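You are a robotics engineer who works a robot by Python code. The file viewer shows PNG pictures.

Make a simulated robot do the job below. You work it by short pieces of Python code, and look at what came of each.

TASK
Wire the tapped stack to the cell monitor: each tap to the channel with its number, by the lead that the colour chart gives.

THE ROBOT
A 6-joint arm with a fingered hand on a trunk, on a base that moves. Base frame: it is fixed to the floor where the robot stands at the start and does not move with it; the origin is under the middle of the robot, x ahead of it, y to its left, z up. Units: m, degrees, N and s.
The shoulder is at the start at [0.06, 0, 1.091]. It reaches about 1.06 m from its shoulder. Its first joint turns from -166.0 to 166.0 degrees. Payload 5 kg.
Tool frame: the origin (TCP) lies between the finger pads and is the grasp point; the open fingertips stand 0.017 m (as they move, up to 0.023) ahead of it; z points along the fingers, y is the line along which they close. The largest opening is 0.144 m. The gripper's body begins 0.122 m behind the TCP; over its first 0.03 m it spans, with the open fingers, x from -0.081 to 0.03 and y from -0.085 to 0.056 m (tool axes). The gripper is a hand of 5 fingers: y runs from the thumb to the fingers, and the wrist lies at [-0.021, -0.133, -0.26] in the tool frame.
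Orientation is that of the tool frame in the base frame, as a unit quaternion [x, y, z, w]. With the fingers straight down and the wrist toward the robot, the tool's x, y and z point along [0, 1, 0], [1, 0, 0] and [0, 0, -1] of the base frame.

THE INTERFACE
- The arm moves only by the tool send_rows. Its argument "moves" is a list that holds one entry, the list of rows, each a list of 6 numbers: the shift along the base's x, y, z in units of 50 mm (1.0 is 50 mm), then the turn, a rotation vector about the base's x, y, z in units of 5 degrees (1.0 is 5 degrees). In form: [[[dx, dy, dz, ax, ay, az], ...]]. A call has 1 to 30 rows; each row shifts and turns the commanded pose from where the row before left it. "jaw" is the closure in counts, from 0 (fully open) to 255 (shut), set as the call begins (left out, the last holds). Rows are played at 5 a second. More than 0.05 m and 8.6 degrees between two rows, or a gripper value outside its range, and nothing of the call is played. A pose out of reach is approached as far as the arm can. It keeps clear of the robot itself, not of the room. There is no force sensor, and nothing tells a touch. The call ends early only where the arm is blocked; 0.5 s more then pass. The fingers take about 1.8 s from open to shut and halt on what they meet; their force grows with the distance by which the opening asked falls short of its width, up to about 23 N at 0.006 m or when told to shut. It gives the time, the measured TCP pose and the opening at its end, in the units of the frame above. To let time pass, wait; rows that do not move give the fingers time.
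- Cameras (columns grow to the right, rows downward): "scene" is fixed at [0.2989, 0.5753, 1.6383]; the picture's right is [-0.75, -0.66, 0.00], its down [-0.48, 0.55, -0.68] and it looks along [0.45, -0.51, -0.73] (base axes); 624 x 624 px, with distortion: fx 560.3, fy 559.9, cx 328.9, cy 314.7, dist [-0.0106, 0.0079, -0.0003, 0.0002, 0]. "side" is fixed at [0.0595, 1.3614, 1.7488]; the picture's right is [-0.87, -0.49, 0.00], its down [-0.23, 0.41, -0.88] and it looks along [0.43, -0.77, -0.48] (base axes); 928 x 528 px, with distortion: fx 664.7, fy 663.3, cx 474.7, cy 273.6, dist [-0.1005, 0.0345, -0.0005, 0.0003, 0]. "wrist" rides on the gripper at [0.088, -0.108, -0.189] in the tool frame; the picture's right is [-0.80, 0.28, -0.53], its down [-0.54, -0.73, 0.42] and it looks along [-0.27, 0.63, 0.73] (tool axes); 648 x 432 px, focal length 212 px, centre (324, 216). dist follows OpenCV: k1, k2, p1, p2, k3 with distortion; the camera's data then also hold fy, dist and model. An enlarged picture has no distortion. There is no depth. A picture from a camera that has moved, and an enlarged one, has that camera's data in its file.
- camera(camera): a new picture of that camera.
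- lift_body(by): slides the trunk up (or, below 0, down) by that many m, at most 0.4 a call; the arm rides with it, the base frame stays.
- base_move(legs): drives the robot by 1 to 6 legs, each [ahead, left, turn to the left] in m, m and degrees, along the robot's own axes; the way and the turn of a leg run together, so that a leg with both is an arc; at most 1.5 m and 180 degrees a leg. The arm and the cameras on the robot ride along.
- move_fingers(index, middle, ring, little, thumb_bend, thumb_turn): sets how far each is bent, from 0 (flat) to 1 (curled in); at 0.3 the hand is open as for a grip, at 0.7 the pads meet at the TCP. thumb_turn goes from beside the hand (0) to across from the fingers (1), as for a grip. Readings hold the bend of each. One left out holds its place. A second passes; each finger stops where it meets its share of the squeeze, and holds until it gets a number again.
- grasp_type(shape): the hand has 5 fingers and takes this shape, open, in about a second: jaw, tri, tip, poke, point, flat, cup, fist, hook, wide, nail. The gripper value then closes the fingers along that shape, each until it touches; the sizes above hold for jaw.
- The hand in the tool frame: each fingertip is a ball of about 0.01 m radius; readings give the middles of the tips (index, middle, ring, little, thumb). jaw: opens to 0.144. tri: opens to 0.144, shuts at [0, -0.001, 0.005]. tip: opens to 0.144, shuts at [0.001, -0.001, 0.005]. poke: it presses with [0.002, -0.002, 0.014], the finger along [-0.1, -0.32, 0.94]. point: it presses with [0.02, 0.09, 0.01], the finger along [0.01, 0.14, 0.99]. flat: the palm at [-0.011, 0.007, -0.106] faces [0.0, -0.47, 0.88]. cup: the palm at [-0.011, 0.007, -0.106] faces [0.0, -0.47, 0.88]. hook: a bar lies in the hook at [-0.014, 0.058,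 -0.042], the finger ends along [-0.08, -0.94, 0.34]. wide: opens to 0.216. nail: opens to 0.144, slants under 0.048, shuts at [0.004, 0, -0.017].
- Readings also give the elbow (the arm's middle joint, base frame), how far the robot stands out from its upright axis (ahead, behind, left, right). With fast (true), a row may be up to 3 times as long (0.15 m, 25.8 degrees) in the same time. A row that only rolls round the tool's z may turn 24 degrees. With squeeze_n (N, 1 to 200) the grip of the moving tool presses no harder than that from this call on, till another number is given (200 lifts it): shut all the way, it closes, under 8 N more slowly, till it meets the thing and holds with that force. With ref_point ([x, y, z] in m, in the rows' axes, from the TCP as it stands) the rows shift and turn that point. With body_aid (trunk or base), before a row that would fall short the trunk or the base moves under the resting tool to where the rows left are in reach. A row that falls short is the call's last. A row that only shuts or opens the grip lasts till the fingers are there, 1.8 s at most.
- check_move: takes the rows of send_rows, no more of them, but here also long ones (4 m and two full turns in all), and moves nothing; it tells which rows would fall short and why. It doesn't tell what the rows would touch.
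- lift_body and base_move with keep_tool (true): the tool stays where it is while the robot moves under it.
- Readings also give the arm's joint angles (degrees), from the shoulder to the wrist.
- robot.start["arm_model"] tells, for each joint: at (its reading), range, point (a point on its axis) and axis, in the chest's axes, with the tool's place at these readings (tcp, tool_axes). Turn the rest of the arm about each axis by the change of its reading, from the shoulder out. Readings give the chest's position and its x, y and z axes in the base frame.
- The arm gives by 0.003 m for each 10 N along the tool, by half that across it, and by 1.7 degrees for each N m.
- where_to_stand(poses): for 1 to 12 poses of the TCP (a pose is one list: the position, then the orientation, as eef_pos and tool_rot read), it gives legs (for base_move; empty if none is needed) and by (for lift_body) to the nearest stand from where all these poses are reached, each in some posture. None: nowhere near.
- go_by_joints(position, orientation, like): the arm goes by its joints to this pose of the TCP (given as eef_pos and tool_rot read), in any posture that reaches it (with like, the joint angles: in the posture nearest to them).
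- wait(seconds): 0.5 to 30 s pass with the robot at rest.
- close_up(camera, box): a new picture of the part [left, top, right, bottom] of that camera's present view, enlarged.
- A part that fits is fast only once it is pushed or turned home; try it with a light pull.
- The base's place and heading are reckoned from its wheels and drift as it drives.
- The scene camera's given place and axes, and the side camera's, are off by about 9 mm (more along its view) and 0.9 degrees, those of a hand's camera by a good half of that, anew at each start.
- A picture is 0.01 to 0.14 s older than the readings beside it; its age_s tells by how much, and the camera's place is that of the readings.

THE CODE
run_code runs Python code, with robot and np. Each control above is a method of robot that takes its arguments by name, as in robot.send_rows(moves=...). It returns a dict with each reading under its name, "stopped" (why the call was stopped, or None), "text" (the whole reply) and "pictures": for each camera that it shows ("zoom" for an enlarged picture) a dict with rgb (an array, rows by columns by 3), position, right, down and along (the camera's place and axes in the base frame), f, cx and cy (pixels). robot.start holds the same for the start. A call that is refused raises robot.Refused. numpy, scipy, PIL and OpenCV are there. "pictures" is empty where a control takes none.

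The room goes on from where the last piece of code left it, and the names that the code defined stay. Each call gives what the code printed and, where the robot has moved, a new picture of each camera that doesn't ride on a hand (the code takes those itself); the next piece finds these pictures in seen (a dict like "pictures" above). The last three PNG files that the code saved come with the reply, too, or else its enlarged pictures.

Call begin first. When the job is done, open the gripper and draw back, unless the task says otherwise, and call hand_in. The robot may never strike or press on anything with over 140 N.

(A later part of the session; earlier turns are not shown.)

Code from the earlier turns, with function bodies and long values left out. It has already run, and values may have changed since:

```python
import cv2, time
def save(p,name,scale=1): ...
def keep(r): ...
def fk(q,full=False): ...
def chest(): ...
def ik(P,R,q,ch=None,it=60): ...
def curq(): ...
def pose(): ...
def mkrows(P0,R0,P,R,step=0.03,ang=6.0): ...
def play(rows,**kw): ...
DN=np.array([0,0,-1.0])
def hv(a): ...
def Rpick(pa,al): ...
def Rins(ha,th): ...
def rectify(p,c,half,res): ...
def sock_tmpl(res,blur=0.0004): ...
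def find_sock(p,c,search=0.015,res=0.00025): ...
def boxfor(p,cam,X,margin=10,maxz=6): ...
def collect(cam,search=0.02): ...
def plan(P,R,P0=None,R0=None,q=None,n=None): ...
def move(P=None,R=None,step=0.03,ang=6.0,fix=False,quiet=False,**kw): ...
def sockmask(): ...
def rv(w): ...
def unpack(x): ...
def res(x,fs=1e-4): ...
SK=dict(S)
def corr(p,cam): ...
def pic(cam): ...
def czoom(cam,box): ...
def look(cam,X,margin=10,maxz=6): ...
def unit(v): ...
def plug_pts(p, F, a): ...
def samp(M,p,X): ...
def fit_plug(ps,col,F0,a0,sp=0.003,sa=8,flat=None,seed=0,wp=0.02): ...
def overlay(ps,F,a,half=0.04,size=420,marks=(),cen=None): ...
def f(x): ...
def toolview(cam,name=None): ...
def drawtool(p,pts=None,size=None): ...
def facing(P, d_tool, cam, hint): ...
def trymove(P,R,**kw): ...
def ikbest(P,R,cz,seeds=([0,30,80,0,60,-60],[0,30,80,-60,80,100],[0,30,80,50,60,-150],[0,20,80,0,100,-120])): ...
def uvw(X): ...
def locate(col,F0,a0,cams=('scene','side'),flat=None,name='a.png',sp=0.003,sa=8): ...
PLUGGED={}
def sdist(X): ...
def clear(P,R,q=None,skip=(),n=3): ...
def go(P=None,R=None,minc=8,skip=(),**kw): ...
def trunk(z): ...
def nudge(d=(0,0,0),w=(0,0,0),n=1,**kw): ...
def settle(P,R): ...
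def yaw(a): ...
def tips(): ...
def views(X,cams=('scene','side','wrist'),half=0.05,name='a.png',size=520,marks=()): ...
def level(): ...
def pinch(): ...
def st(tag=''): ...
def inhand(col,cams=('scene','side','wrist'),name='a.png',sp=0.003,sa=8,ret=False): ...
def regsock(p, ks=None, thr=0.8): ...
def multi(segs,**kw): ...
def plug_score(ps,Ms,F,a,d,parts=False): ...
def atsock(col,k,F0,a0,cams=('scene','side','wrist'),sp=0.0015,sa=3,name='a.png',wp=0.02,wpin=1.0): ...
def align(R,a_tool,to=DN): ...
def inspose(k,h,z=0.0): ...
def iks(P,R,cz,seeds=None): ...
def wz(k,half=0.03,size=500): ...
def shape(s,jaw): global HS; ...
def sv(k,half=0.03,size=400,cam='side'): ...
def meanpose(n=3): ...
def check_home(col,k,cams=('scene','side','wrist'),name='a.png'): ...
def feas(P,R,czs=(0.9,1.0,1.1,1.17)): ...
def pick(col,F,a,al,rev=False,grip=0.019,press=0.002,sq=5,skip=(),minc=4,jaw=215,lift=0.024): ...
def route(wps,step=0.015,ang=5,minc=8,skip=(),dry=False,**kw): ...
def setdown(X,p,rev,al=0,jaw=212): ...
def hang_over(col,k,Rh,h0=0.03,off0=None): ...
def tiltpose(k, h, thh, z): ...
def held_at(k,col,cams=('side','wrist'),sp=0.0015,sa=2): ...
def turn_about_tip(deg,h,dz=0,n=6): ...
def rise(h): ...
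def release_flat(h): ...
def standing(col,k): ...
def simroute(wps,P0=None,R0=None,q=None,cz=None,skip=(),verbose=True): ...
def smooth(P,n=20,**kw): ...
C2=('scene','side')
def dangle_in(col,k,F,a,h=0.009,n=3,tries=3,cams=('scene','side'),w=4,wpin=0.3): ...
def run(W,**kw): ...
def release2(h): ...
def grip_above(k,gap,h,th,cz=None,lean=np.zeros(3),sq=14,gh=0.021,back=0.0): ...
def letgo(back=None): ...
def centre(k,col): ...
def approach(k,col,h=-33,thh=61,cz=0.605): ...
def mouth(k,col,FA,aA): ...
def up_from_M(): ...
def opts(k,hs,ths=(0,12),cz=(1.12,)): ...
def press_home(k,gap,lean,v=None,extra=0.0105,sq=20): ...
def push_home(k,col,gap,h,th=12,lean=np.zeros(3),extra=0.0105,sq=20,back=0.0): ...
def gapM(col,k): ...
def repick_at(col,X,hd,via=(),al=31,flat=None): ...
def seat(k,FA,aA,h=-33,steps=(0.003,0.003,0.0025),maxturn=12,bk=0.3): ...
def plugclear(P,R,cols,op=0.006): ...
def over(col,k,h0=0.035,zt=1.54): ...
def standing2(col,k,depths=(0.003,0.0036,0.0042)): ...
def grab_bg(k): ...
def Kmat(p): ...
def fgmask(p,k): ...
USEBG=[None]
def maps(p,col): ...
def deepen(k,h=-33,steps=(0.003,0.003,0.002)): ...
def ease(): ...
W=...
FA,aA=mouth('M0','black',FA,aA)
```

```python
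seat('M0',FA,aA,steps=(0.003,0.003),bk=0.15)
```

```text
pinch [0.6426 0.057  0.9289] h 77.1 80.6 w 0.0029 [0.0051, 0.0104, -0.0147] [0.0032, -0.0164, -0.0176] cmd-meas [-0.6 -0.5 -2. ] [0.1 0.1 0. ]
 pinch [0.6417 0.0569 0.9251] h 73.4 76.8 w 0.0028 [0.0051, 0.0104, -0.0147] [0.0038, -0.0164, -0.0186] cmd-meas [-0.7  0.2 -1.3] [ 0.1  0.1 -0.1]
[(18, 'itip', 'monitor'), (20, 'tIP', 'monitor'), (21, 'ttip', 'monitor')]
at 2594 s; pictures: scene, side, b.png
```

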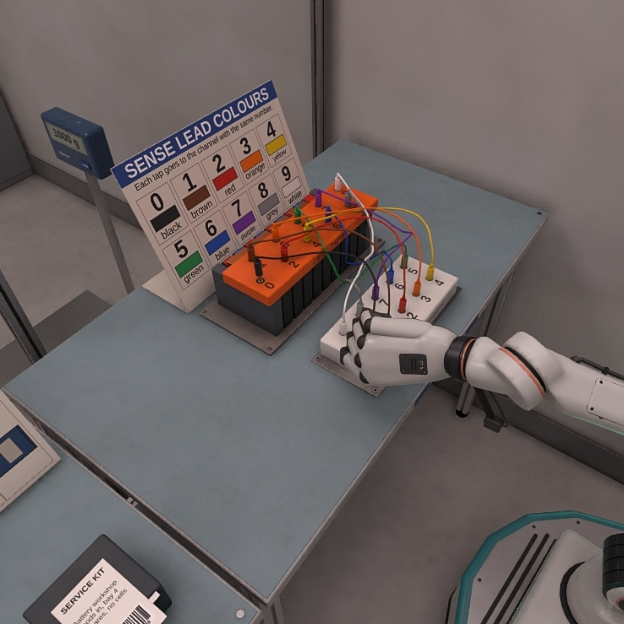

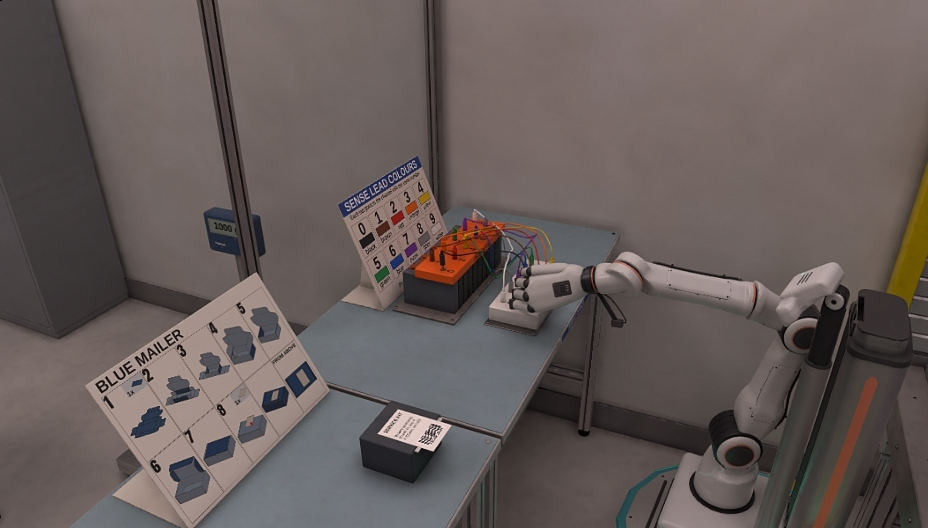

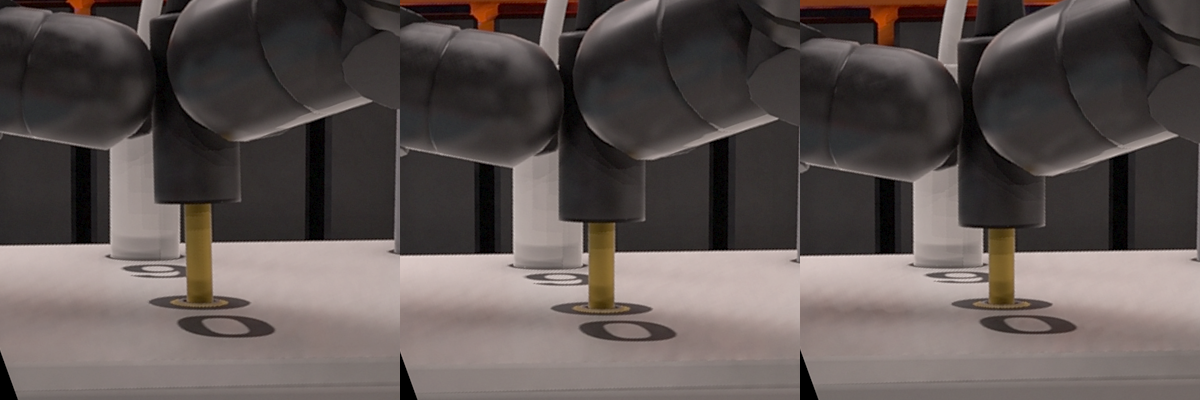

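```python
deepen('M0')
```

```text
pinch [0.6493 0.053  0.9259] h 74.5 77.4 w 0.0182 [0.0038, 0.0199, -0.0156] [0.0027, -0.0208, -0.018] cmd-meas [-1.4 -0.5  0.4] [0.1 0.  0. ]
 pinch [0.6474 0.0527 0.9263] h 74.3 78.3 w 0.0078 [0.0047, 0.0126, -0.0152] [0.0023, -0.0151, -0.0183] cmd-meas [-0.3 -0.7 -3.2] [-0.   0.1 -0. ]
 pinch [0.6474 0.0535 0.9221] h 70.1 74.1 w 0.0078 [0.0047, 0.0126, -0.0152] [0.0023, -0.0151, -0.0183] cmd-meas [-0.5 -1.3 -2. ] [-0.   0.1 -0. ]
 pinch [0.6482 0.0539 0.92  ] h 68.0 72.0 w 0.0078 [0.0047, 0.0126, -0.0152] [0.0023, -0.0151, -0.0183] cmd-meas [-1.5 -1.6 -1.9] [-0.   0.1 -0. ]
[(12, 'itip', 'monitor'), (14, 'tIP', 'monitor'), (15, 'iDIP', 'monitor')]
at 2602 s; pictures: scene, side, b.png
```

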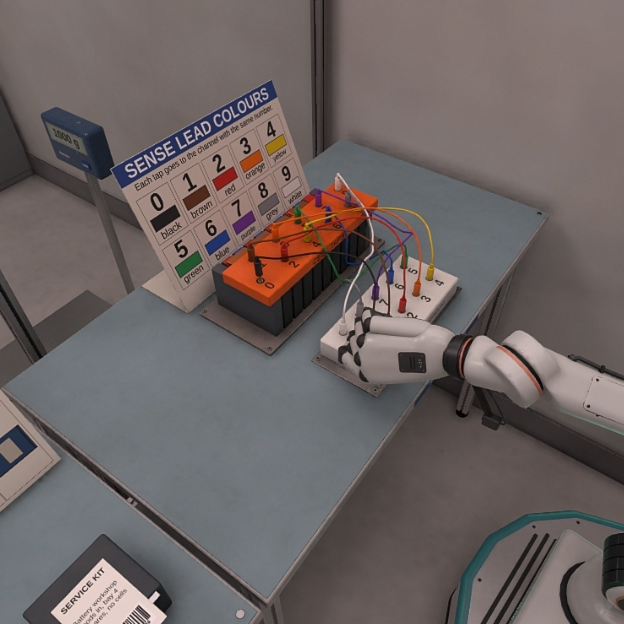

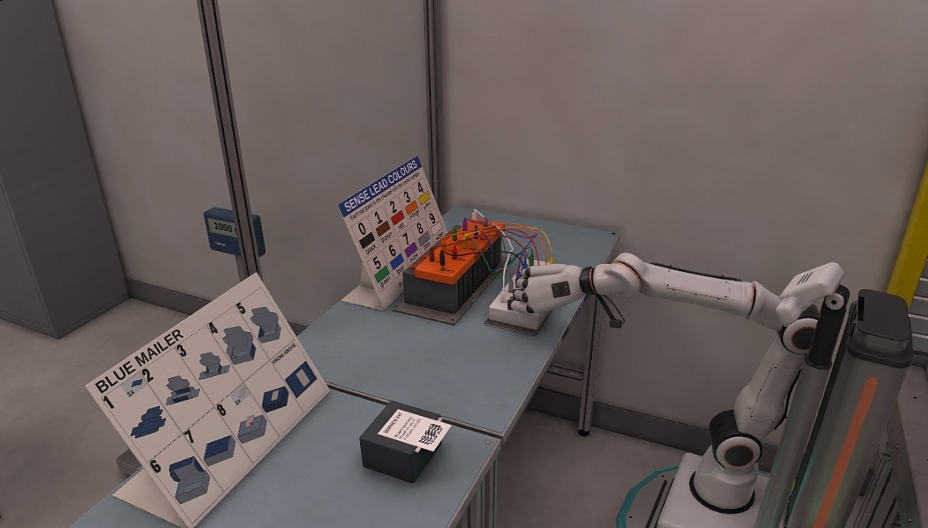

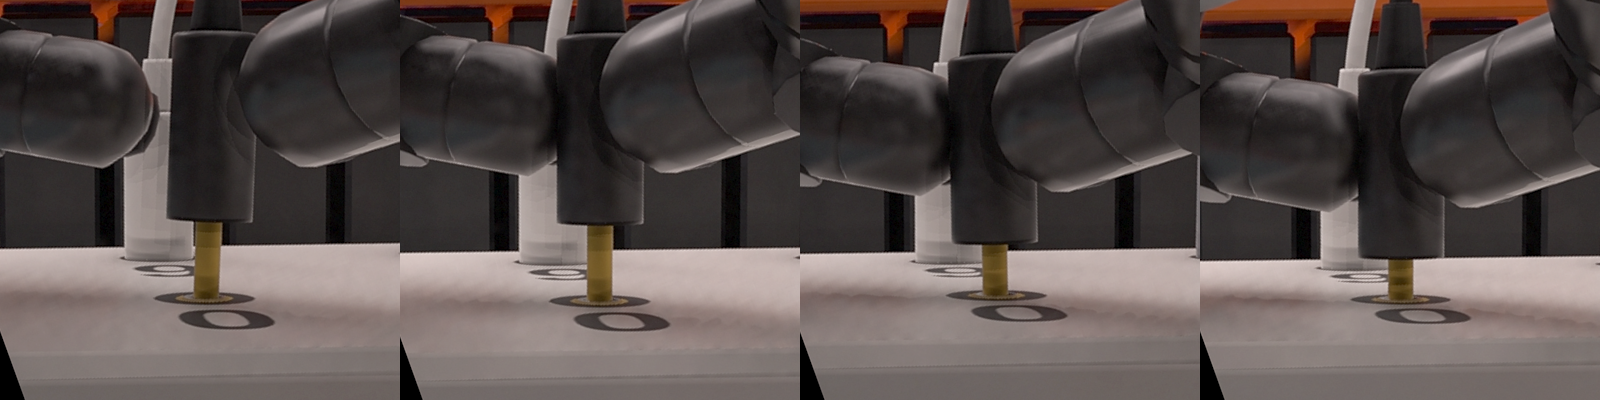

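```python
release2(-33);up_from_M()
T=SK['T0'];run([1.05,([T[0]-0.06,T[1]+0.03,1.2],Rins(-45,15)),1.12])
USEBG[0]='T0'
gap,lean=standing('black','T0');print(gap,lean);opts('T0',(-75,-90,-105),(10,18))
```

```text
T0 tip-socket [ 1.09 -1.5  -4.84] tilt [-4.5  1.3] [(0.1, 0.42), (0.43, 0.91), (0.21, 0.73)] [[]]
gap 12.6 lean [ 4.1359 -2.362   0.    ]
0.012596181654557559 [ 0.0021 -0.0012  0.    ]
-75 10 [(29, 'rPIP', 'T1'), (30, 'mPIP', 'T1'), (31, 'itip', 'T1')] (1.12, [-14, 36, 77, -24, 36, -3])
-75 18 [(31, 'itip', 'T1'), (35, 'rPIP', 'T1'), (35, 'iDIP', 'T1')] (1.12, [-17, 36, 77, -40, 38, 7])
-90 10 [(24, 'mPIP', 'T1'), (26, 'iDIP', 'T1'), (27, 'itip', 'T1')] (1.12, [-17, 38, 74, -41, 44, 21])
-90 18 [(27, 'itip', 'T1'), (28, 'iDIP', 'T1'), (28, 'mPIP', 'T1')] (1.12, [-20, 40, 71, -53, 51, 23])
-105 10 [(20, 'iDIP', 'T1'), (21, 'mPIP', 'T1'), (25, 'itip', 'T1')] (1.12, [-19, 41, 68, -52, 58, 35])
-105 18 [(21, 'iDIP', 'T1'), (23, 'mPIP', 'T1'), (24, 'itip', 'T1')] (1.12, [-22, 46, 61, -60, 67, 31])
at 2627 s; pictures: scene, side, 3302_zoom.png, 3303_zoom.png, 3305_zoom.png
```

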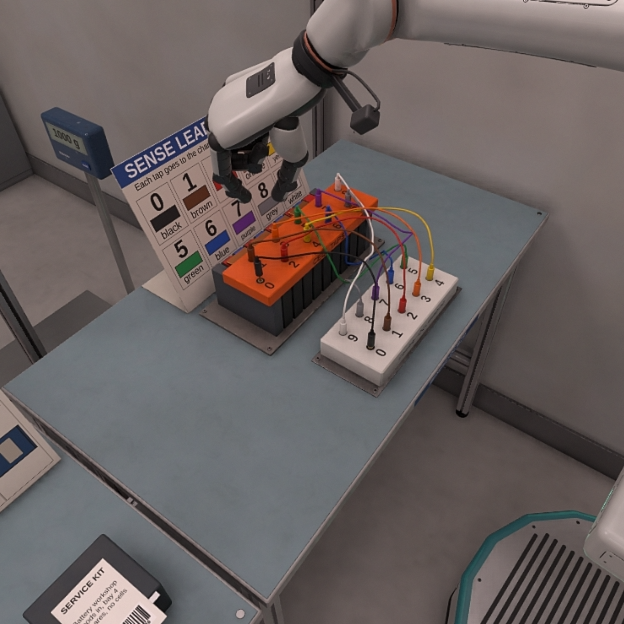

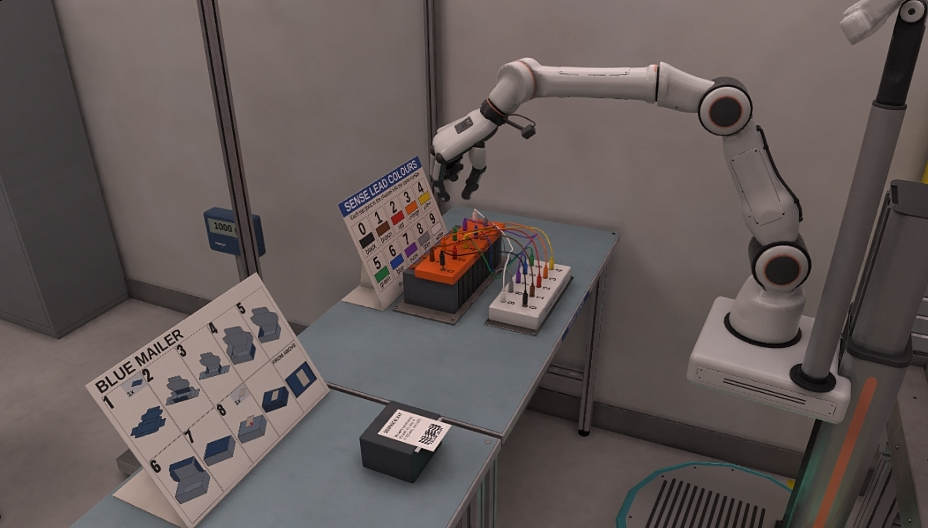

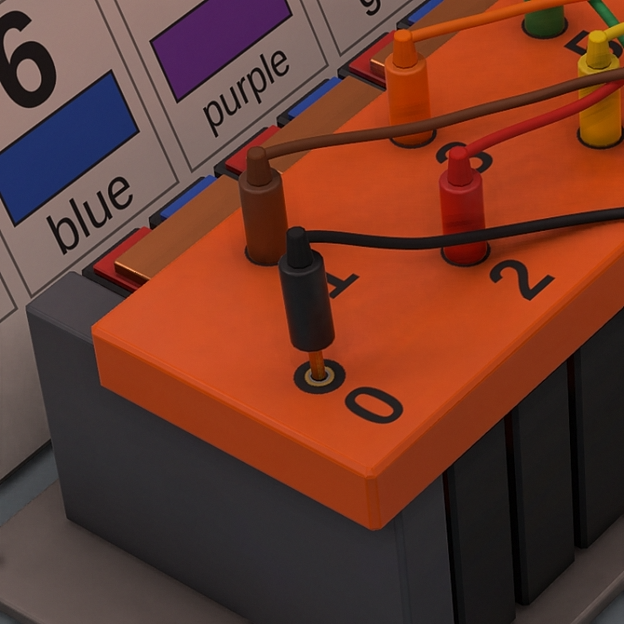

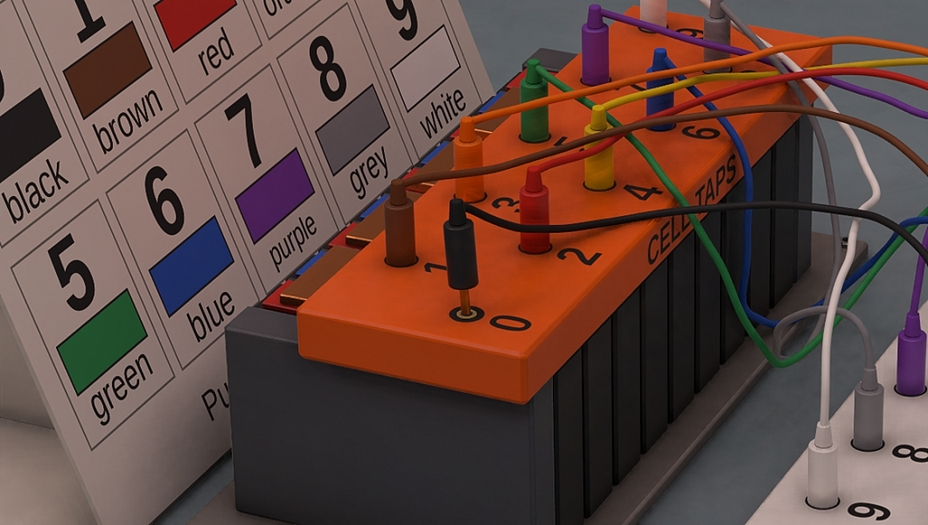

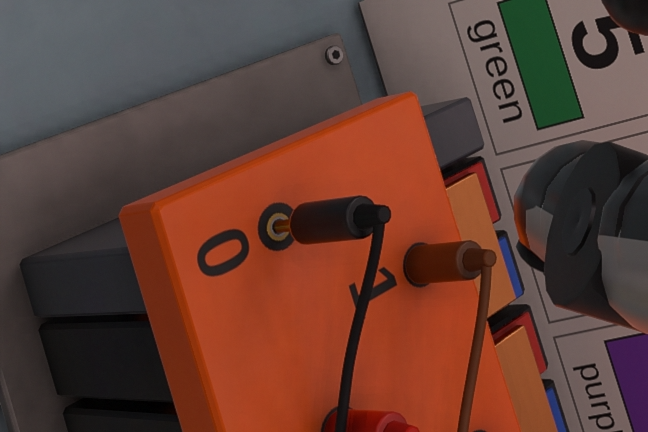

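```python
push_home('T0','black',0.0138,-98,12,np.array([0.0,-0.0003,0]))
```

```text
open pinch [0.8479 0.1152 1.0156] h 164.7 166.5 w 0.0263 [0.0004, 0.0237, 0.0055] [-0.0002, -0.0244, 0.0039] cmd-meas [ 0.9  0.1 -1.5] [-0.3 -0.1 -0.2]
closed pinch [0.8487 0.1155 1.0154] h 164.9 165.9 w 0.0109 [0.0015, 0.0142, 0.0048] [-0.0004, -0.0136, 0.0042] cmd-meas [ 0.8  0.2 -1.2] [-0.3 -0.1 -0.2]
 pinch [0.8485 0.1168 1.0102] h 159.5 160.9 w 0.0103 [0.0015, 0.0142, 0.0048] [-0.0008, -0.0135, 0.0038] cmd-meas [ 1.1 -1.  -3.6] [-0.3  0.2 -0.4]
 pinch [0.8481 0.1154 1.0044] h 153.7 155.1 w 0.0095 [0.0021, 0.0126, 0.0048] [-0.0038, -0.0136, 0.0044] cmd-meas [  0.5  -0.7 -10.3] [-0.3  0.4 -0.4]
 pinch [0.8474 0.1136 1.0004] h 149.3 151.4 w 0.0094 [0.001, 0.0117, 0.0051] [-0.004, -0.0148, 0.0039] cmd-meas [  0.1   0.6 -10.1] [-0.4  0.3 -0.4]
pinch went down 15.0 of 13.8
at 2641 s; pictures: scene, side, a.png
```

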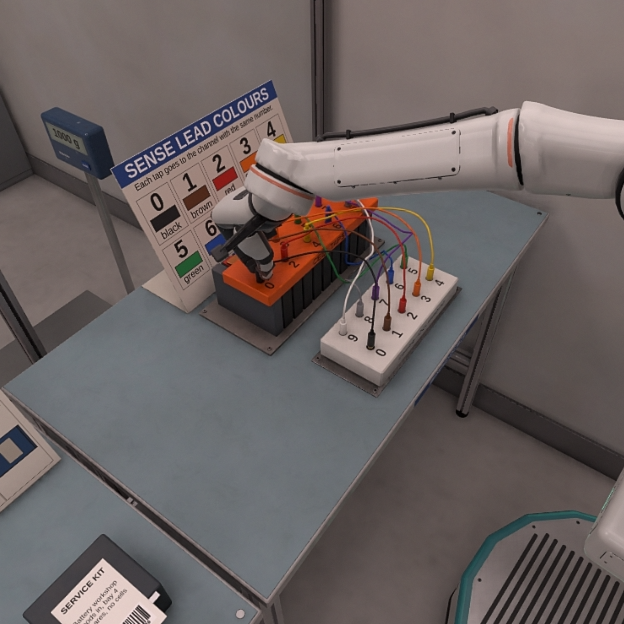

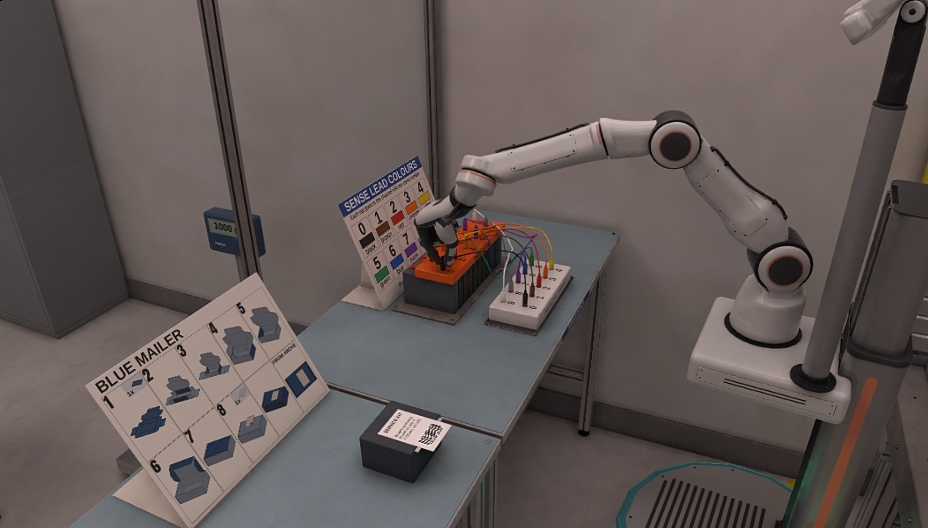

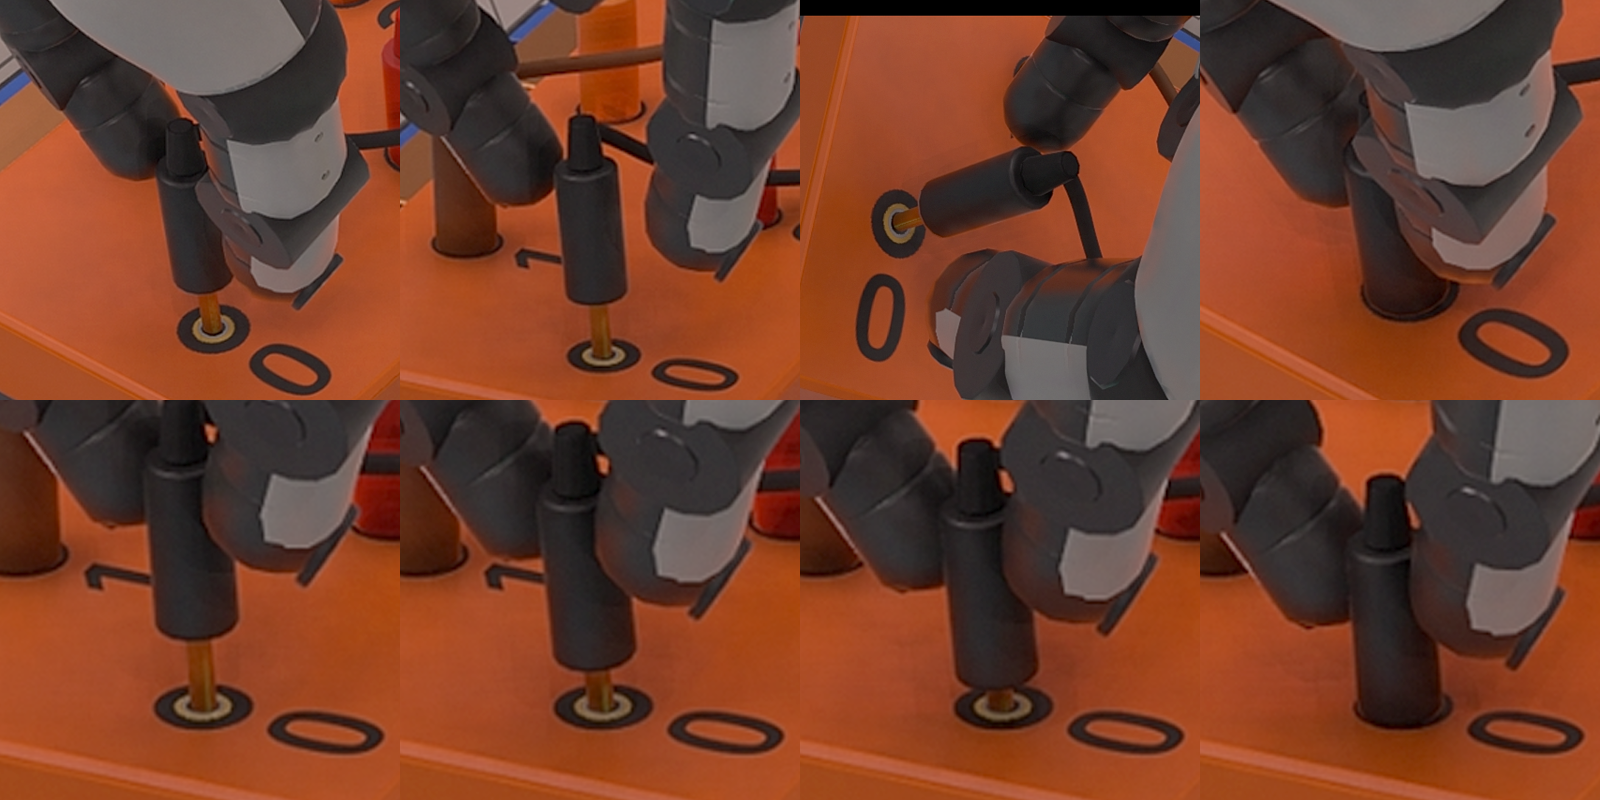

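```python
nudge([0,0,-0.002],n=3);st()
letgo();run([([0.80,0.14,1.18],Rins(-60,12))]);g=check_home('black','T0',cams=C2);USEBG[0]=None
if g<0.001: PLUGGED['T0']='black'
M=SK['M0'];run([((0.71,0.10,1.19),Rpick(50,10)),1.0,((M[0]-0.02,M[1]+0.025,1.16),Rpick(0,12))])
FA,aA=atsock('black','M0',SK['M0']+[0,0,0.0065],DN,sp=0.001,sa=1.5,wpin=0,cams=C2,name='b.png');print(FA-SK['M0']);opts('M0',(-215,-205),(-12,),(1.0,))
```

```text
pinch [0.8474 0.1137 1.0001] h 149.1 151.1 w 0.0094 [0.001, 0.0117, 0.0051] [-0.004, -0.0148, 0.0039] cmd-meas [  0.1   0.6 -11.8] [-0.4  0.5 -0.2]
T0 tip-socket [ -0.19   0.22 -17.82] tilt [-0.6 -0.3] [(0.07, 0.76), (0.03, 0.85)] []
T0 GAP -0.3 mm
M0 tip-socket [ -0.03  -0.03 -11.12] tilt [-0.2  0.5] [(0.05, 0.89), (0.12, 0.97)] []
[ 0.     -0.0002  0.0064]
-215 -12 [(24, 'iDIP', 'M1'), (25, 'itip', 'M1'), (33, 'ttip', 'M9')] (1.0, [-24, 32, 79, -68, 120, 115])
-205 -12 [(19, 'iDIP', 'M1'), (22, 'itip', 'M1'), (28, 'iPIP', 'M1')] (1.0, [-25, 28, 85, -67, 111, 114])
at 2658 s; pictures: scene, side, a.png, b.png
```

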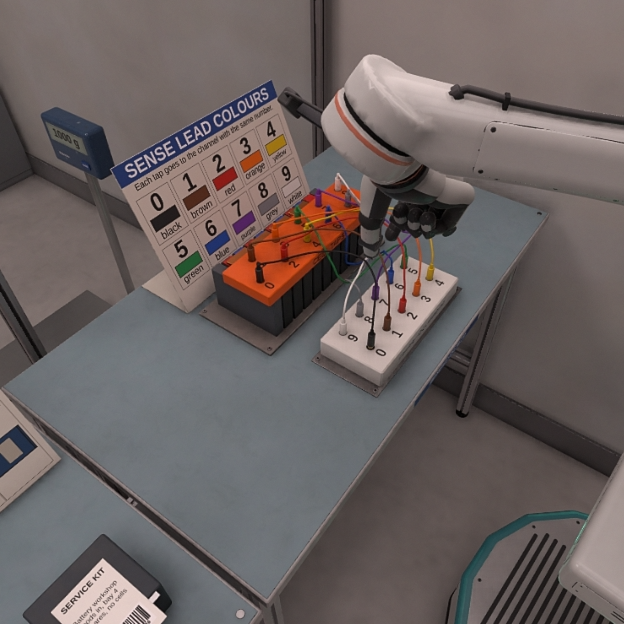

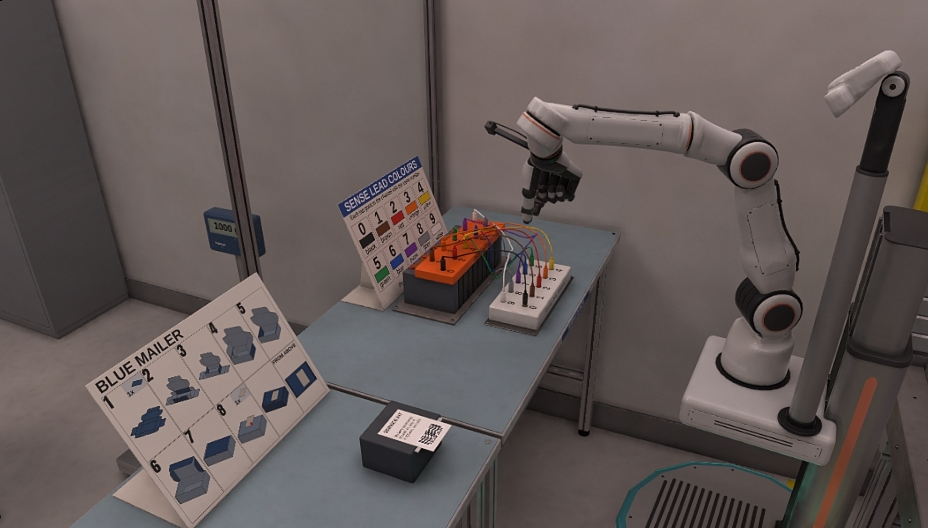

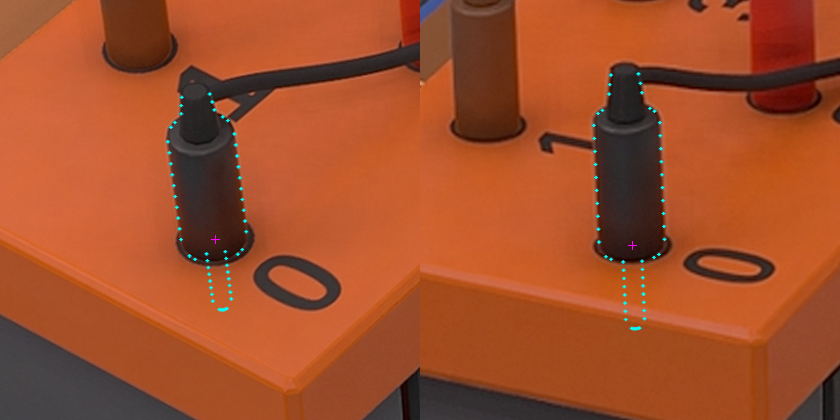

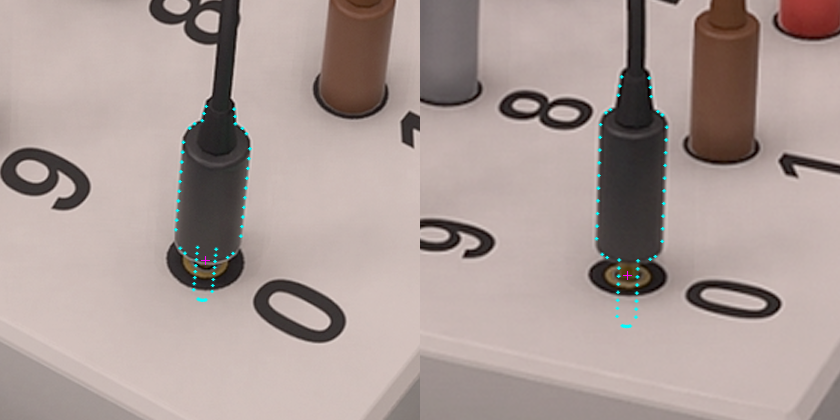

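```python
push_home('M0','black',0.0064,-212,-12,np.zeros(3),back=0.035)
```

```text
open pinch [0.6484 0.0521 0.9238] h 73.1 74.6 w 0.0235 [-0.0002, 0.0231, 0.0056] [-0.0009, -0.0243, 0.0037] cmd-meas [ 1.   0.4 -1.3] [0.3 0.1 0.1]
closed pinch [0.6504 0.0529 0.9235] h 72.8 74.2 w 0.006 [0.0014, 0.0119, 0.0059] [0.0004, -0.0164, 0.0041] cmd-meas [ 1.1  0.2 -1. ] [0.3 0.1 0.1]
 pinch [0.6515 0.0527 0.917 ] h 65.9 68.2 w 0.0064 [0.0014, 0.0119, 0.0059] [0.0007, -0.016, 0.0033] cmd-meas [-0.   0.2 -7. ] [0.3 0.3 0.2]
 pinch [0.6516 0.0524 0.9166] h 65.5 67.8 w 0.0065 [0.0014, 0.0119, 0.0059] [0.0007, -0.016, 0.0033] cmd-meas [ -0.1   0.4 -10.6] [0.4 0.4 0.2]
pinch went down 6.9 of 6.4
at 2669 s; pictures: scene, side, a.png
```

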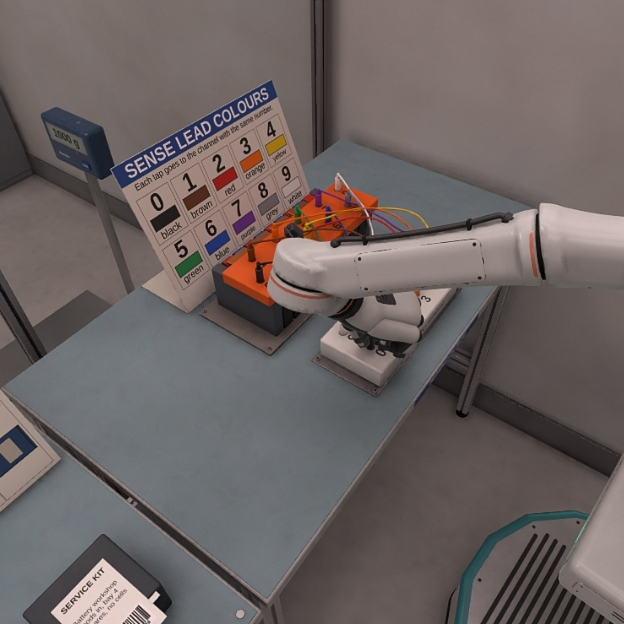

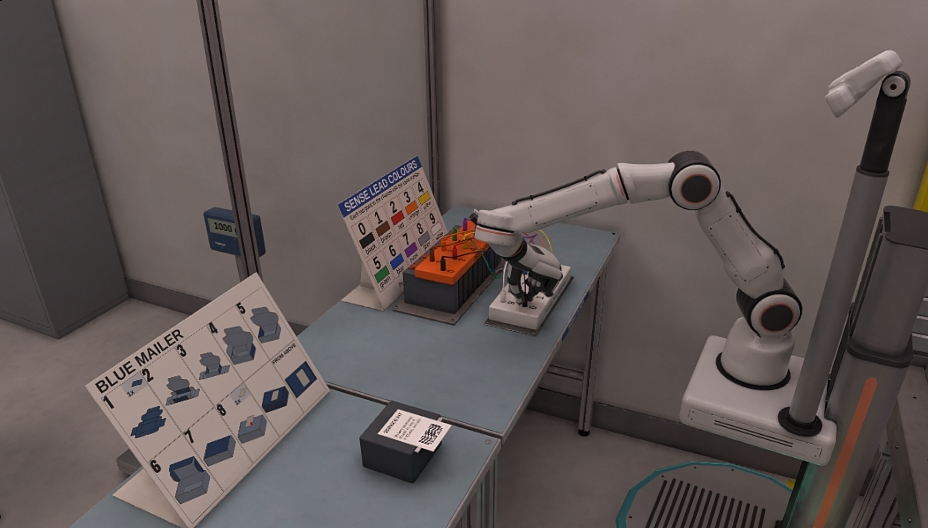

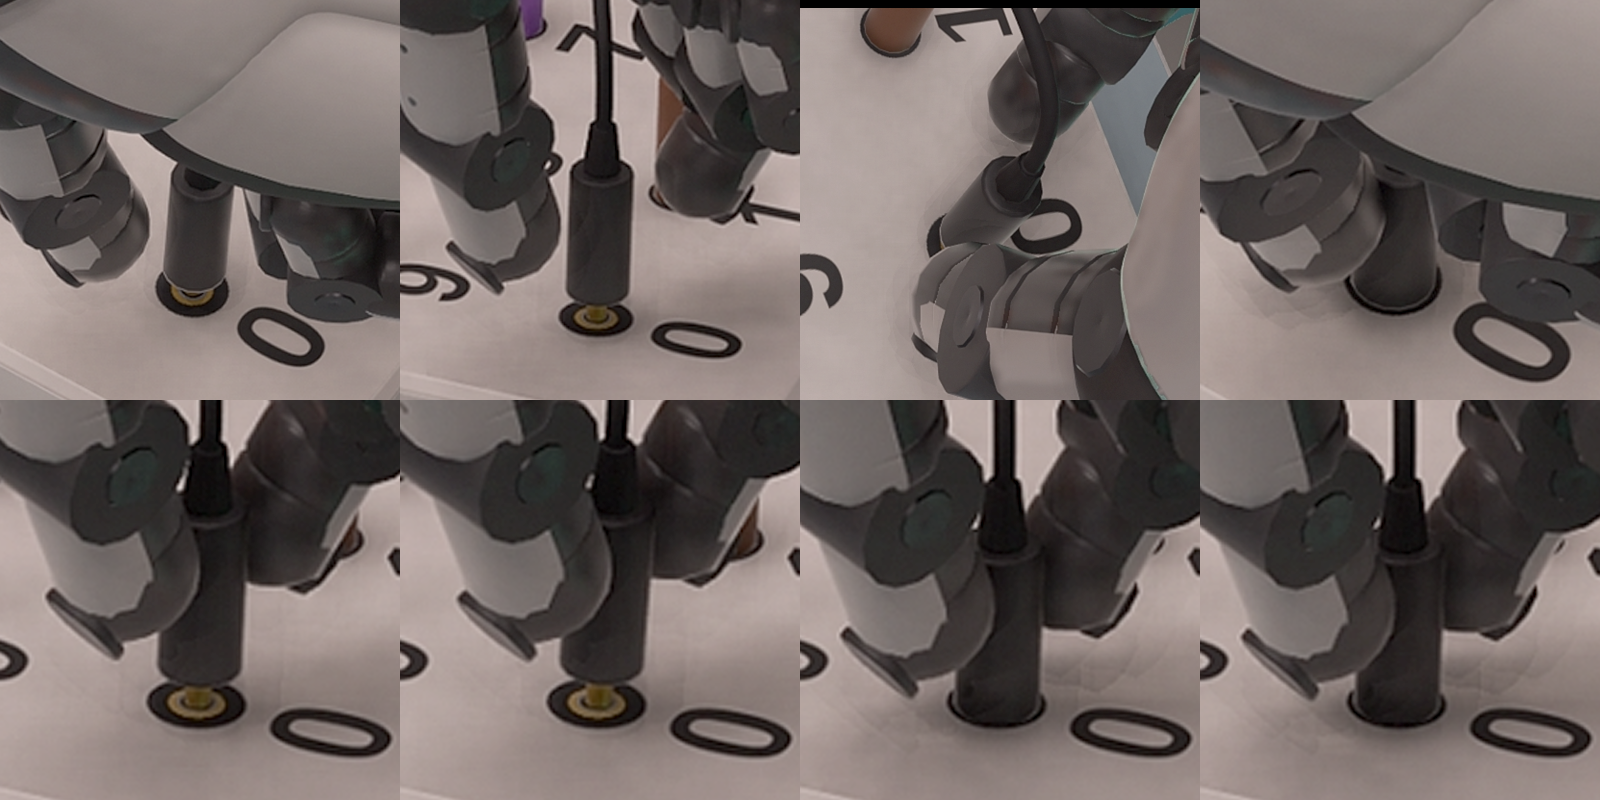

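```python
letgo(0.035*hv(-212));run([((M[0]-0.04,M[1]+0.03,1.18),Rpick(0,12))]);PLUGGED['M0']='black'
run([((0.60,-0.20,1.25),Rpick(40,10)),((0.58,-0.30,1.25),Rpick(60,10))])
keep(robot.wait(seconds=2))
cols='black brown red orange yellow green blue purple grey white'.split()
rows={}
for s in 'TM':
    for c in C2: rows[s,c]=[]
    for i,col in enumerate(cols):
        k=s+str(i)
        F,a=atsock(col,k,SK[k]+[0,0,0.001],DN,sp=0.001,sa=1.5,wpin=0,cams=C2,name=None);print('   ',k,col,'GAP %.1f'%((F-SK[k])[2]*1e3))
        for c in C2:
            im=cv2.resize(sv(k,cam=c),(320,320));cv2.putText(im,k,(5,25),0,0.8,(0,255,255),2);rows[s,c].append(im)
for s,n in (('T','a.png'),('M','b.png')):
    save(np.vstack([np.hstack(rows[s,c][j:j+5]) for c in C2 for j in (0,5)]),n)
```

```text
T0 tip-socket [  0.06  -0.04 -17.58] tilt [-0.1 -0.7] [(0.06, 0.72), (0.02, 0.82)] []
    T0 black GAP -0.1
T1 tip-socket [ -0.4    0.08 -17.3 ] tilt [-0.6 -0.6] [(0.06, 0.58), (0.03, 0.49)] []
    T1 brown GAP 0.2
T2 tip-socket [ -0.12   0.01 -16.98] tilt [ 0.  -0.4] [(0.04, 0.55), (0.03, 0.52)] []
    T2 red GAP 0.5
T3 tip-socket [ -0.37   0.19 -17.16] tilt [-0.7 -0.6] [(0.04, 0.44), (0.01, 0.42)] []
    T3 orange GAP 0.3
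T4 tip-socket [ -0.16   0.06 -16.97] tilt [ 0.2 -0.4] [(0.05, 0.43), (-0.06, 0.3)] []
    T4 yellow GAP 0.5
T5 tip-socket [ -0.92  -0.43 -17.04] tilt [-0.3 -0.9] [(0.02, 0.49), (-0.01, 0.36)] []
    T5 green GAP 0.5
T6 tip-socket [ -1.35  -0.41 -17.14] tilt [-0.6 -1. ] [(-0.04, 0.4), (0.02, 0.27)] []
    T6 blue GAP 0.4
T7 tip-socket [ -0.94  -0.43 -17.2 ] tilt [-1.  -0.7] [(0.02, 0.45), (-0.01, 0.45)] []
    T7 purple GAP 0.3
T8 tip-socket [ -0.55  -0.46 -16.85] tilt [-0.4 -0.2] [(0.24, 0.3), (0.11, 0.18)] []
    T8 grey GAP 0.7
T9 tip-socket [ -0.54   0.06 -16.95] tilt [-0.1 -0.1] [(-0.02, 0.41), (0.03, 0.36)] []
    T9 white GAP 0.5
M0 tip-socket [ -0.06   0.04 -17.45] tilt [-0.1  0.2] [(0.02, 0.78), (0.01, 0.85)] []
    M0 black GAP 0.0
M1 tip-socket [ -0.15   0.28 -17.1 ] tilt [-0.   0.4] [(0.01, 0.81), (0.01, 0.81)] []
    M1 brown GAP 0.4
M2 tip-socket [ -0.28   0.38 -17.08] tilt [-0.2  0.6] [(0.01, 0.99), (0.01, 0.91)] []
    M2 red GAP 0.4
M3 tip-socket [ -0.23   0.46 -17.01] tilt [0.2 0.3] [(0.01, 0.94), (0.01, 0.86)] []
    M3 orange GAP 0.5
M4 tip-socket [ -0.34   0.83 -17.2 ] tilt [-0.6  1. ] [(0.05, 0.9), (0.02, 0.82)] []
    M4 yellow GAP 0.3
M5 tip-socket [  0.55   0.11 -17.43] tilt [0.7 0. ] [(0.03, 0.58), (0.07, 0.59)] []
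    M5 green GAP 0.1
M6 tip-socket [  0.13   0.55 -17.42] tilt [0.  0.7] [(0.03, 0.73), (0.06, 0.7)] []
    M6 blue GAP 0.1
M7 tip-socket [  0.03   0.02 -17.58] tilt [0.  0.2] [(0.09, 0.82), (0.01, 0.87)] []
    M7 purple GAP -0.1
M8 tip-socket [ -0.37   0.85 -17.32] tilt [-0.5  1.7] [(0.01, 0.76), (0.01, 0.61)] []
    M8 grey GAP 0.2
M9 tip-socket [ -0.46   0.7  -17.35] tilt [-0.8  0.8] [(0.02, 0.35), (0.01, 0.4)] []
    M9 white GAP 0.1
at 2687 s; pictures: scene, side, a.png, b.png
```

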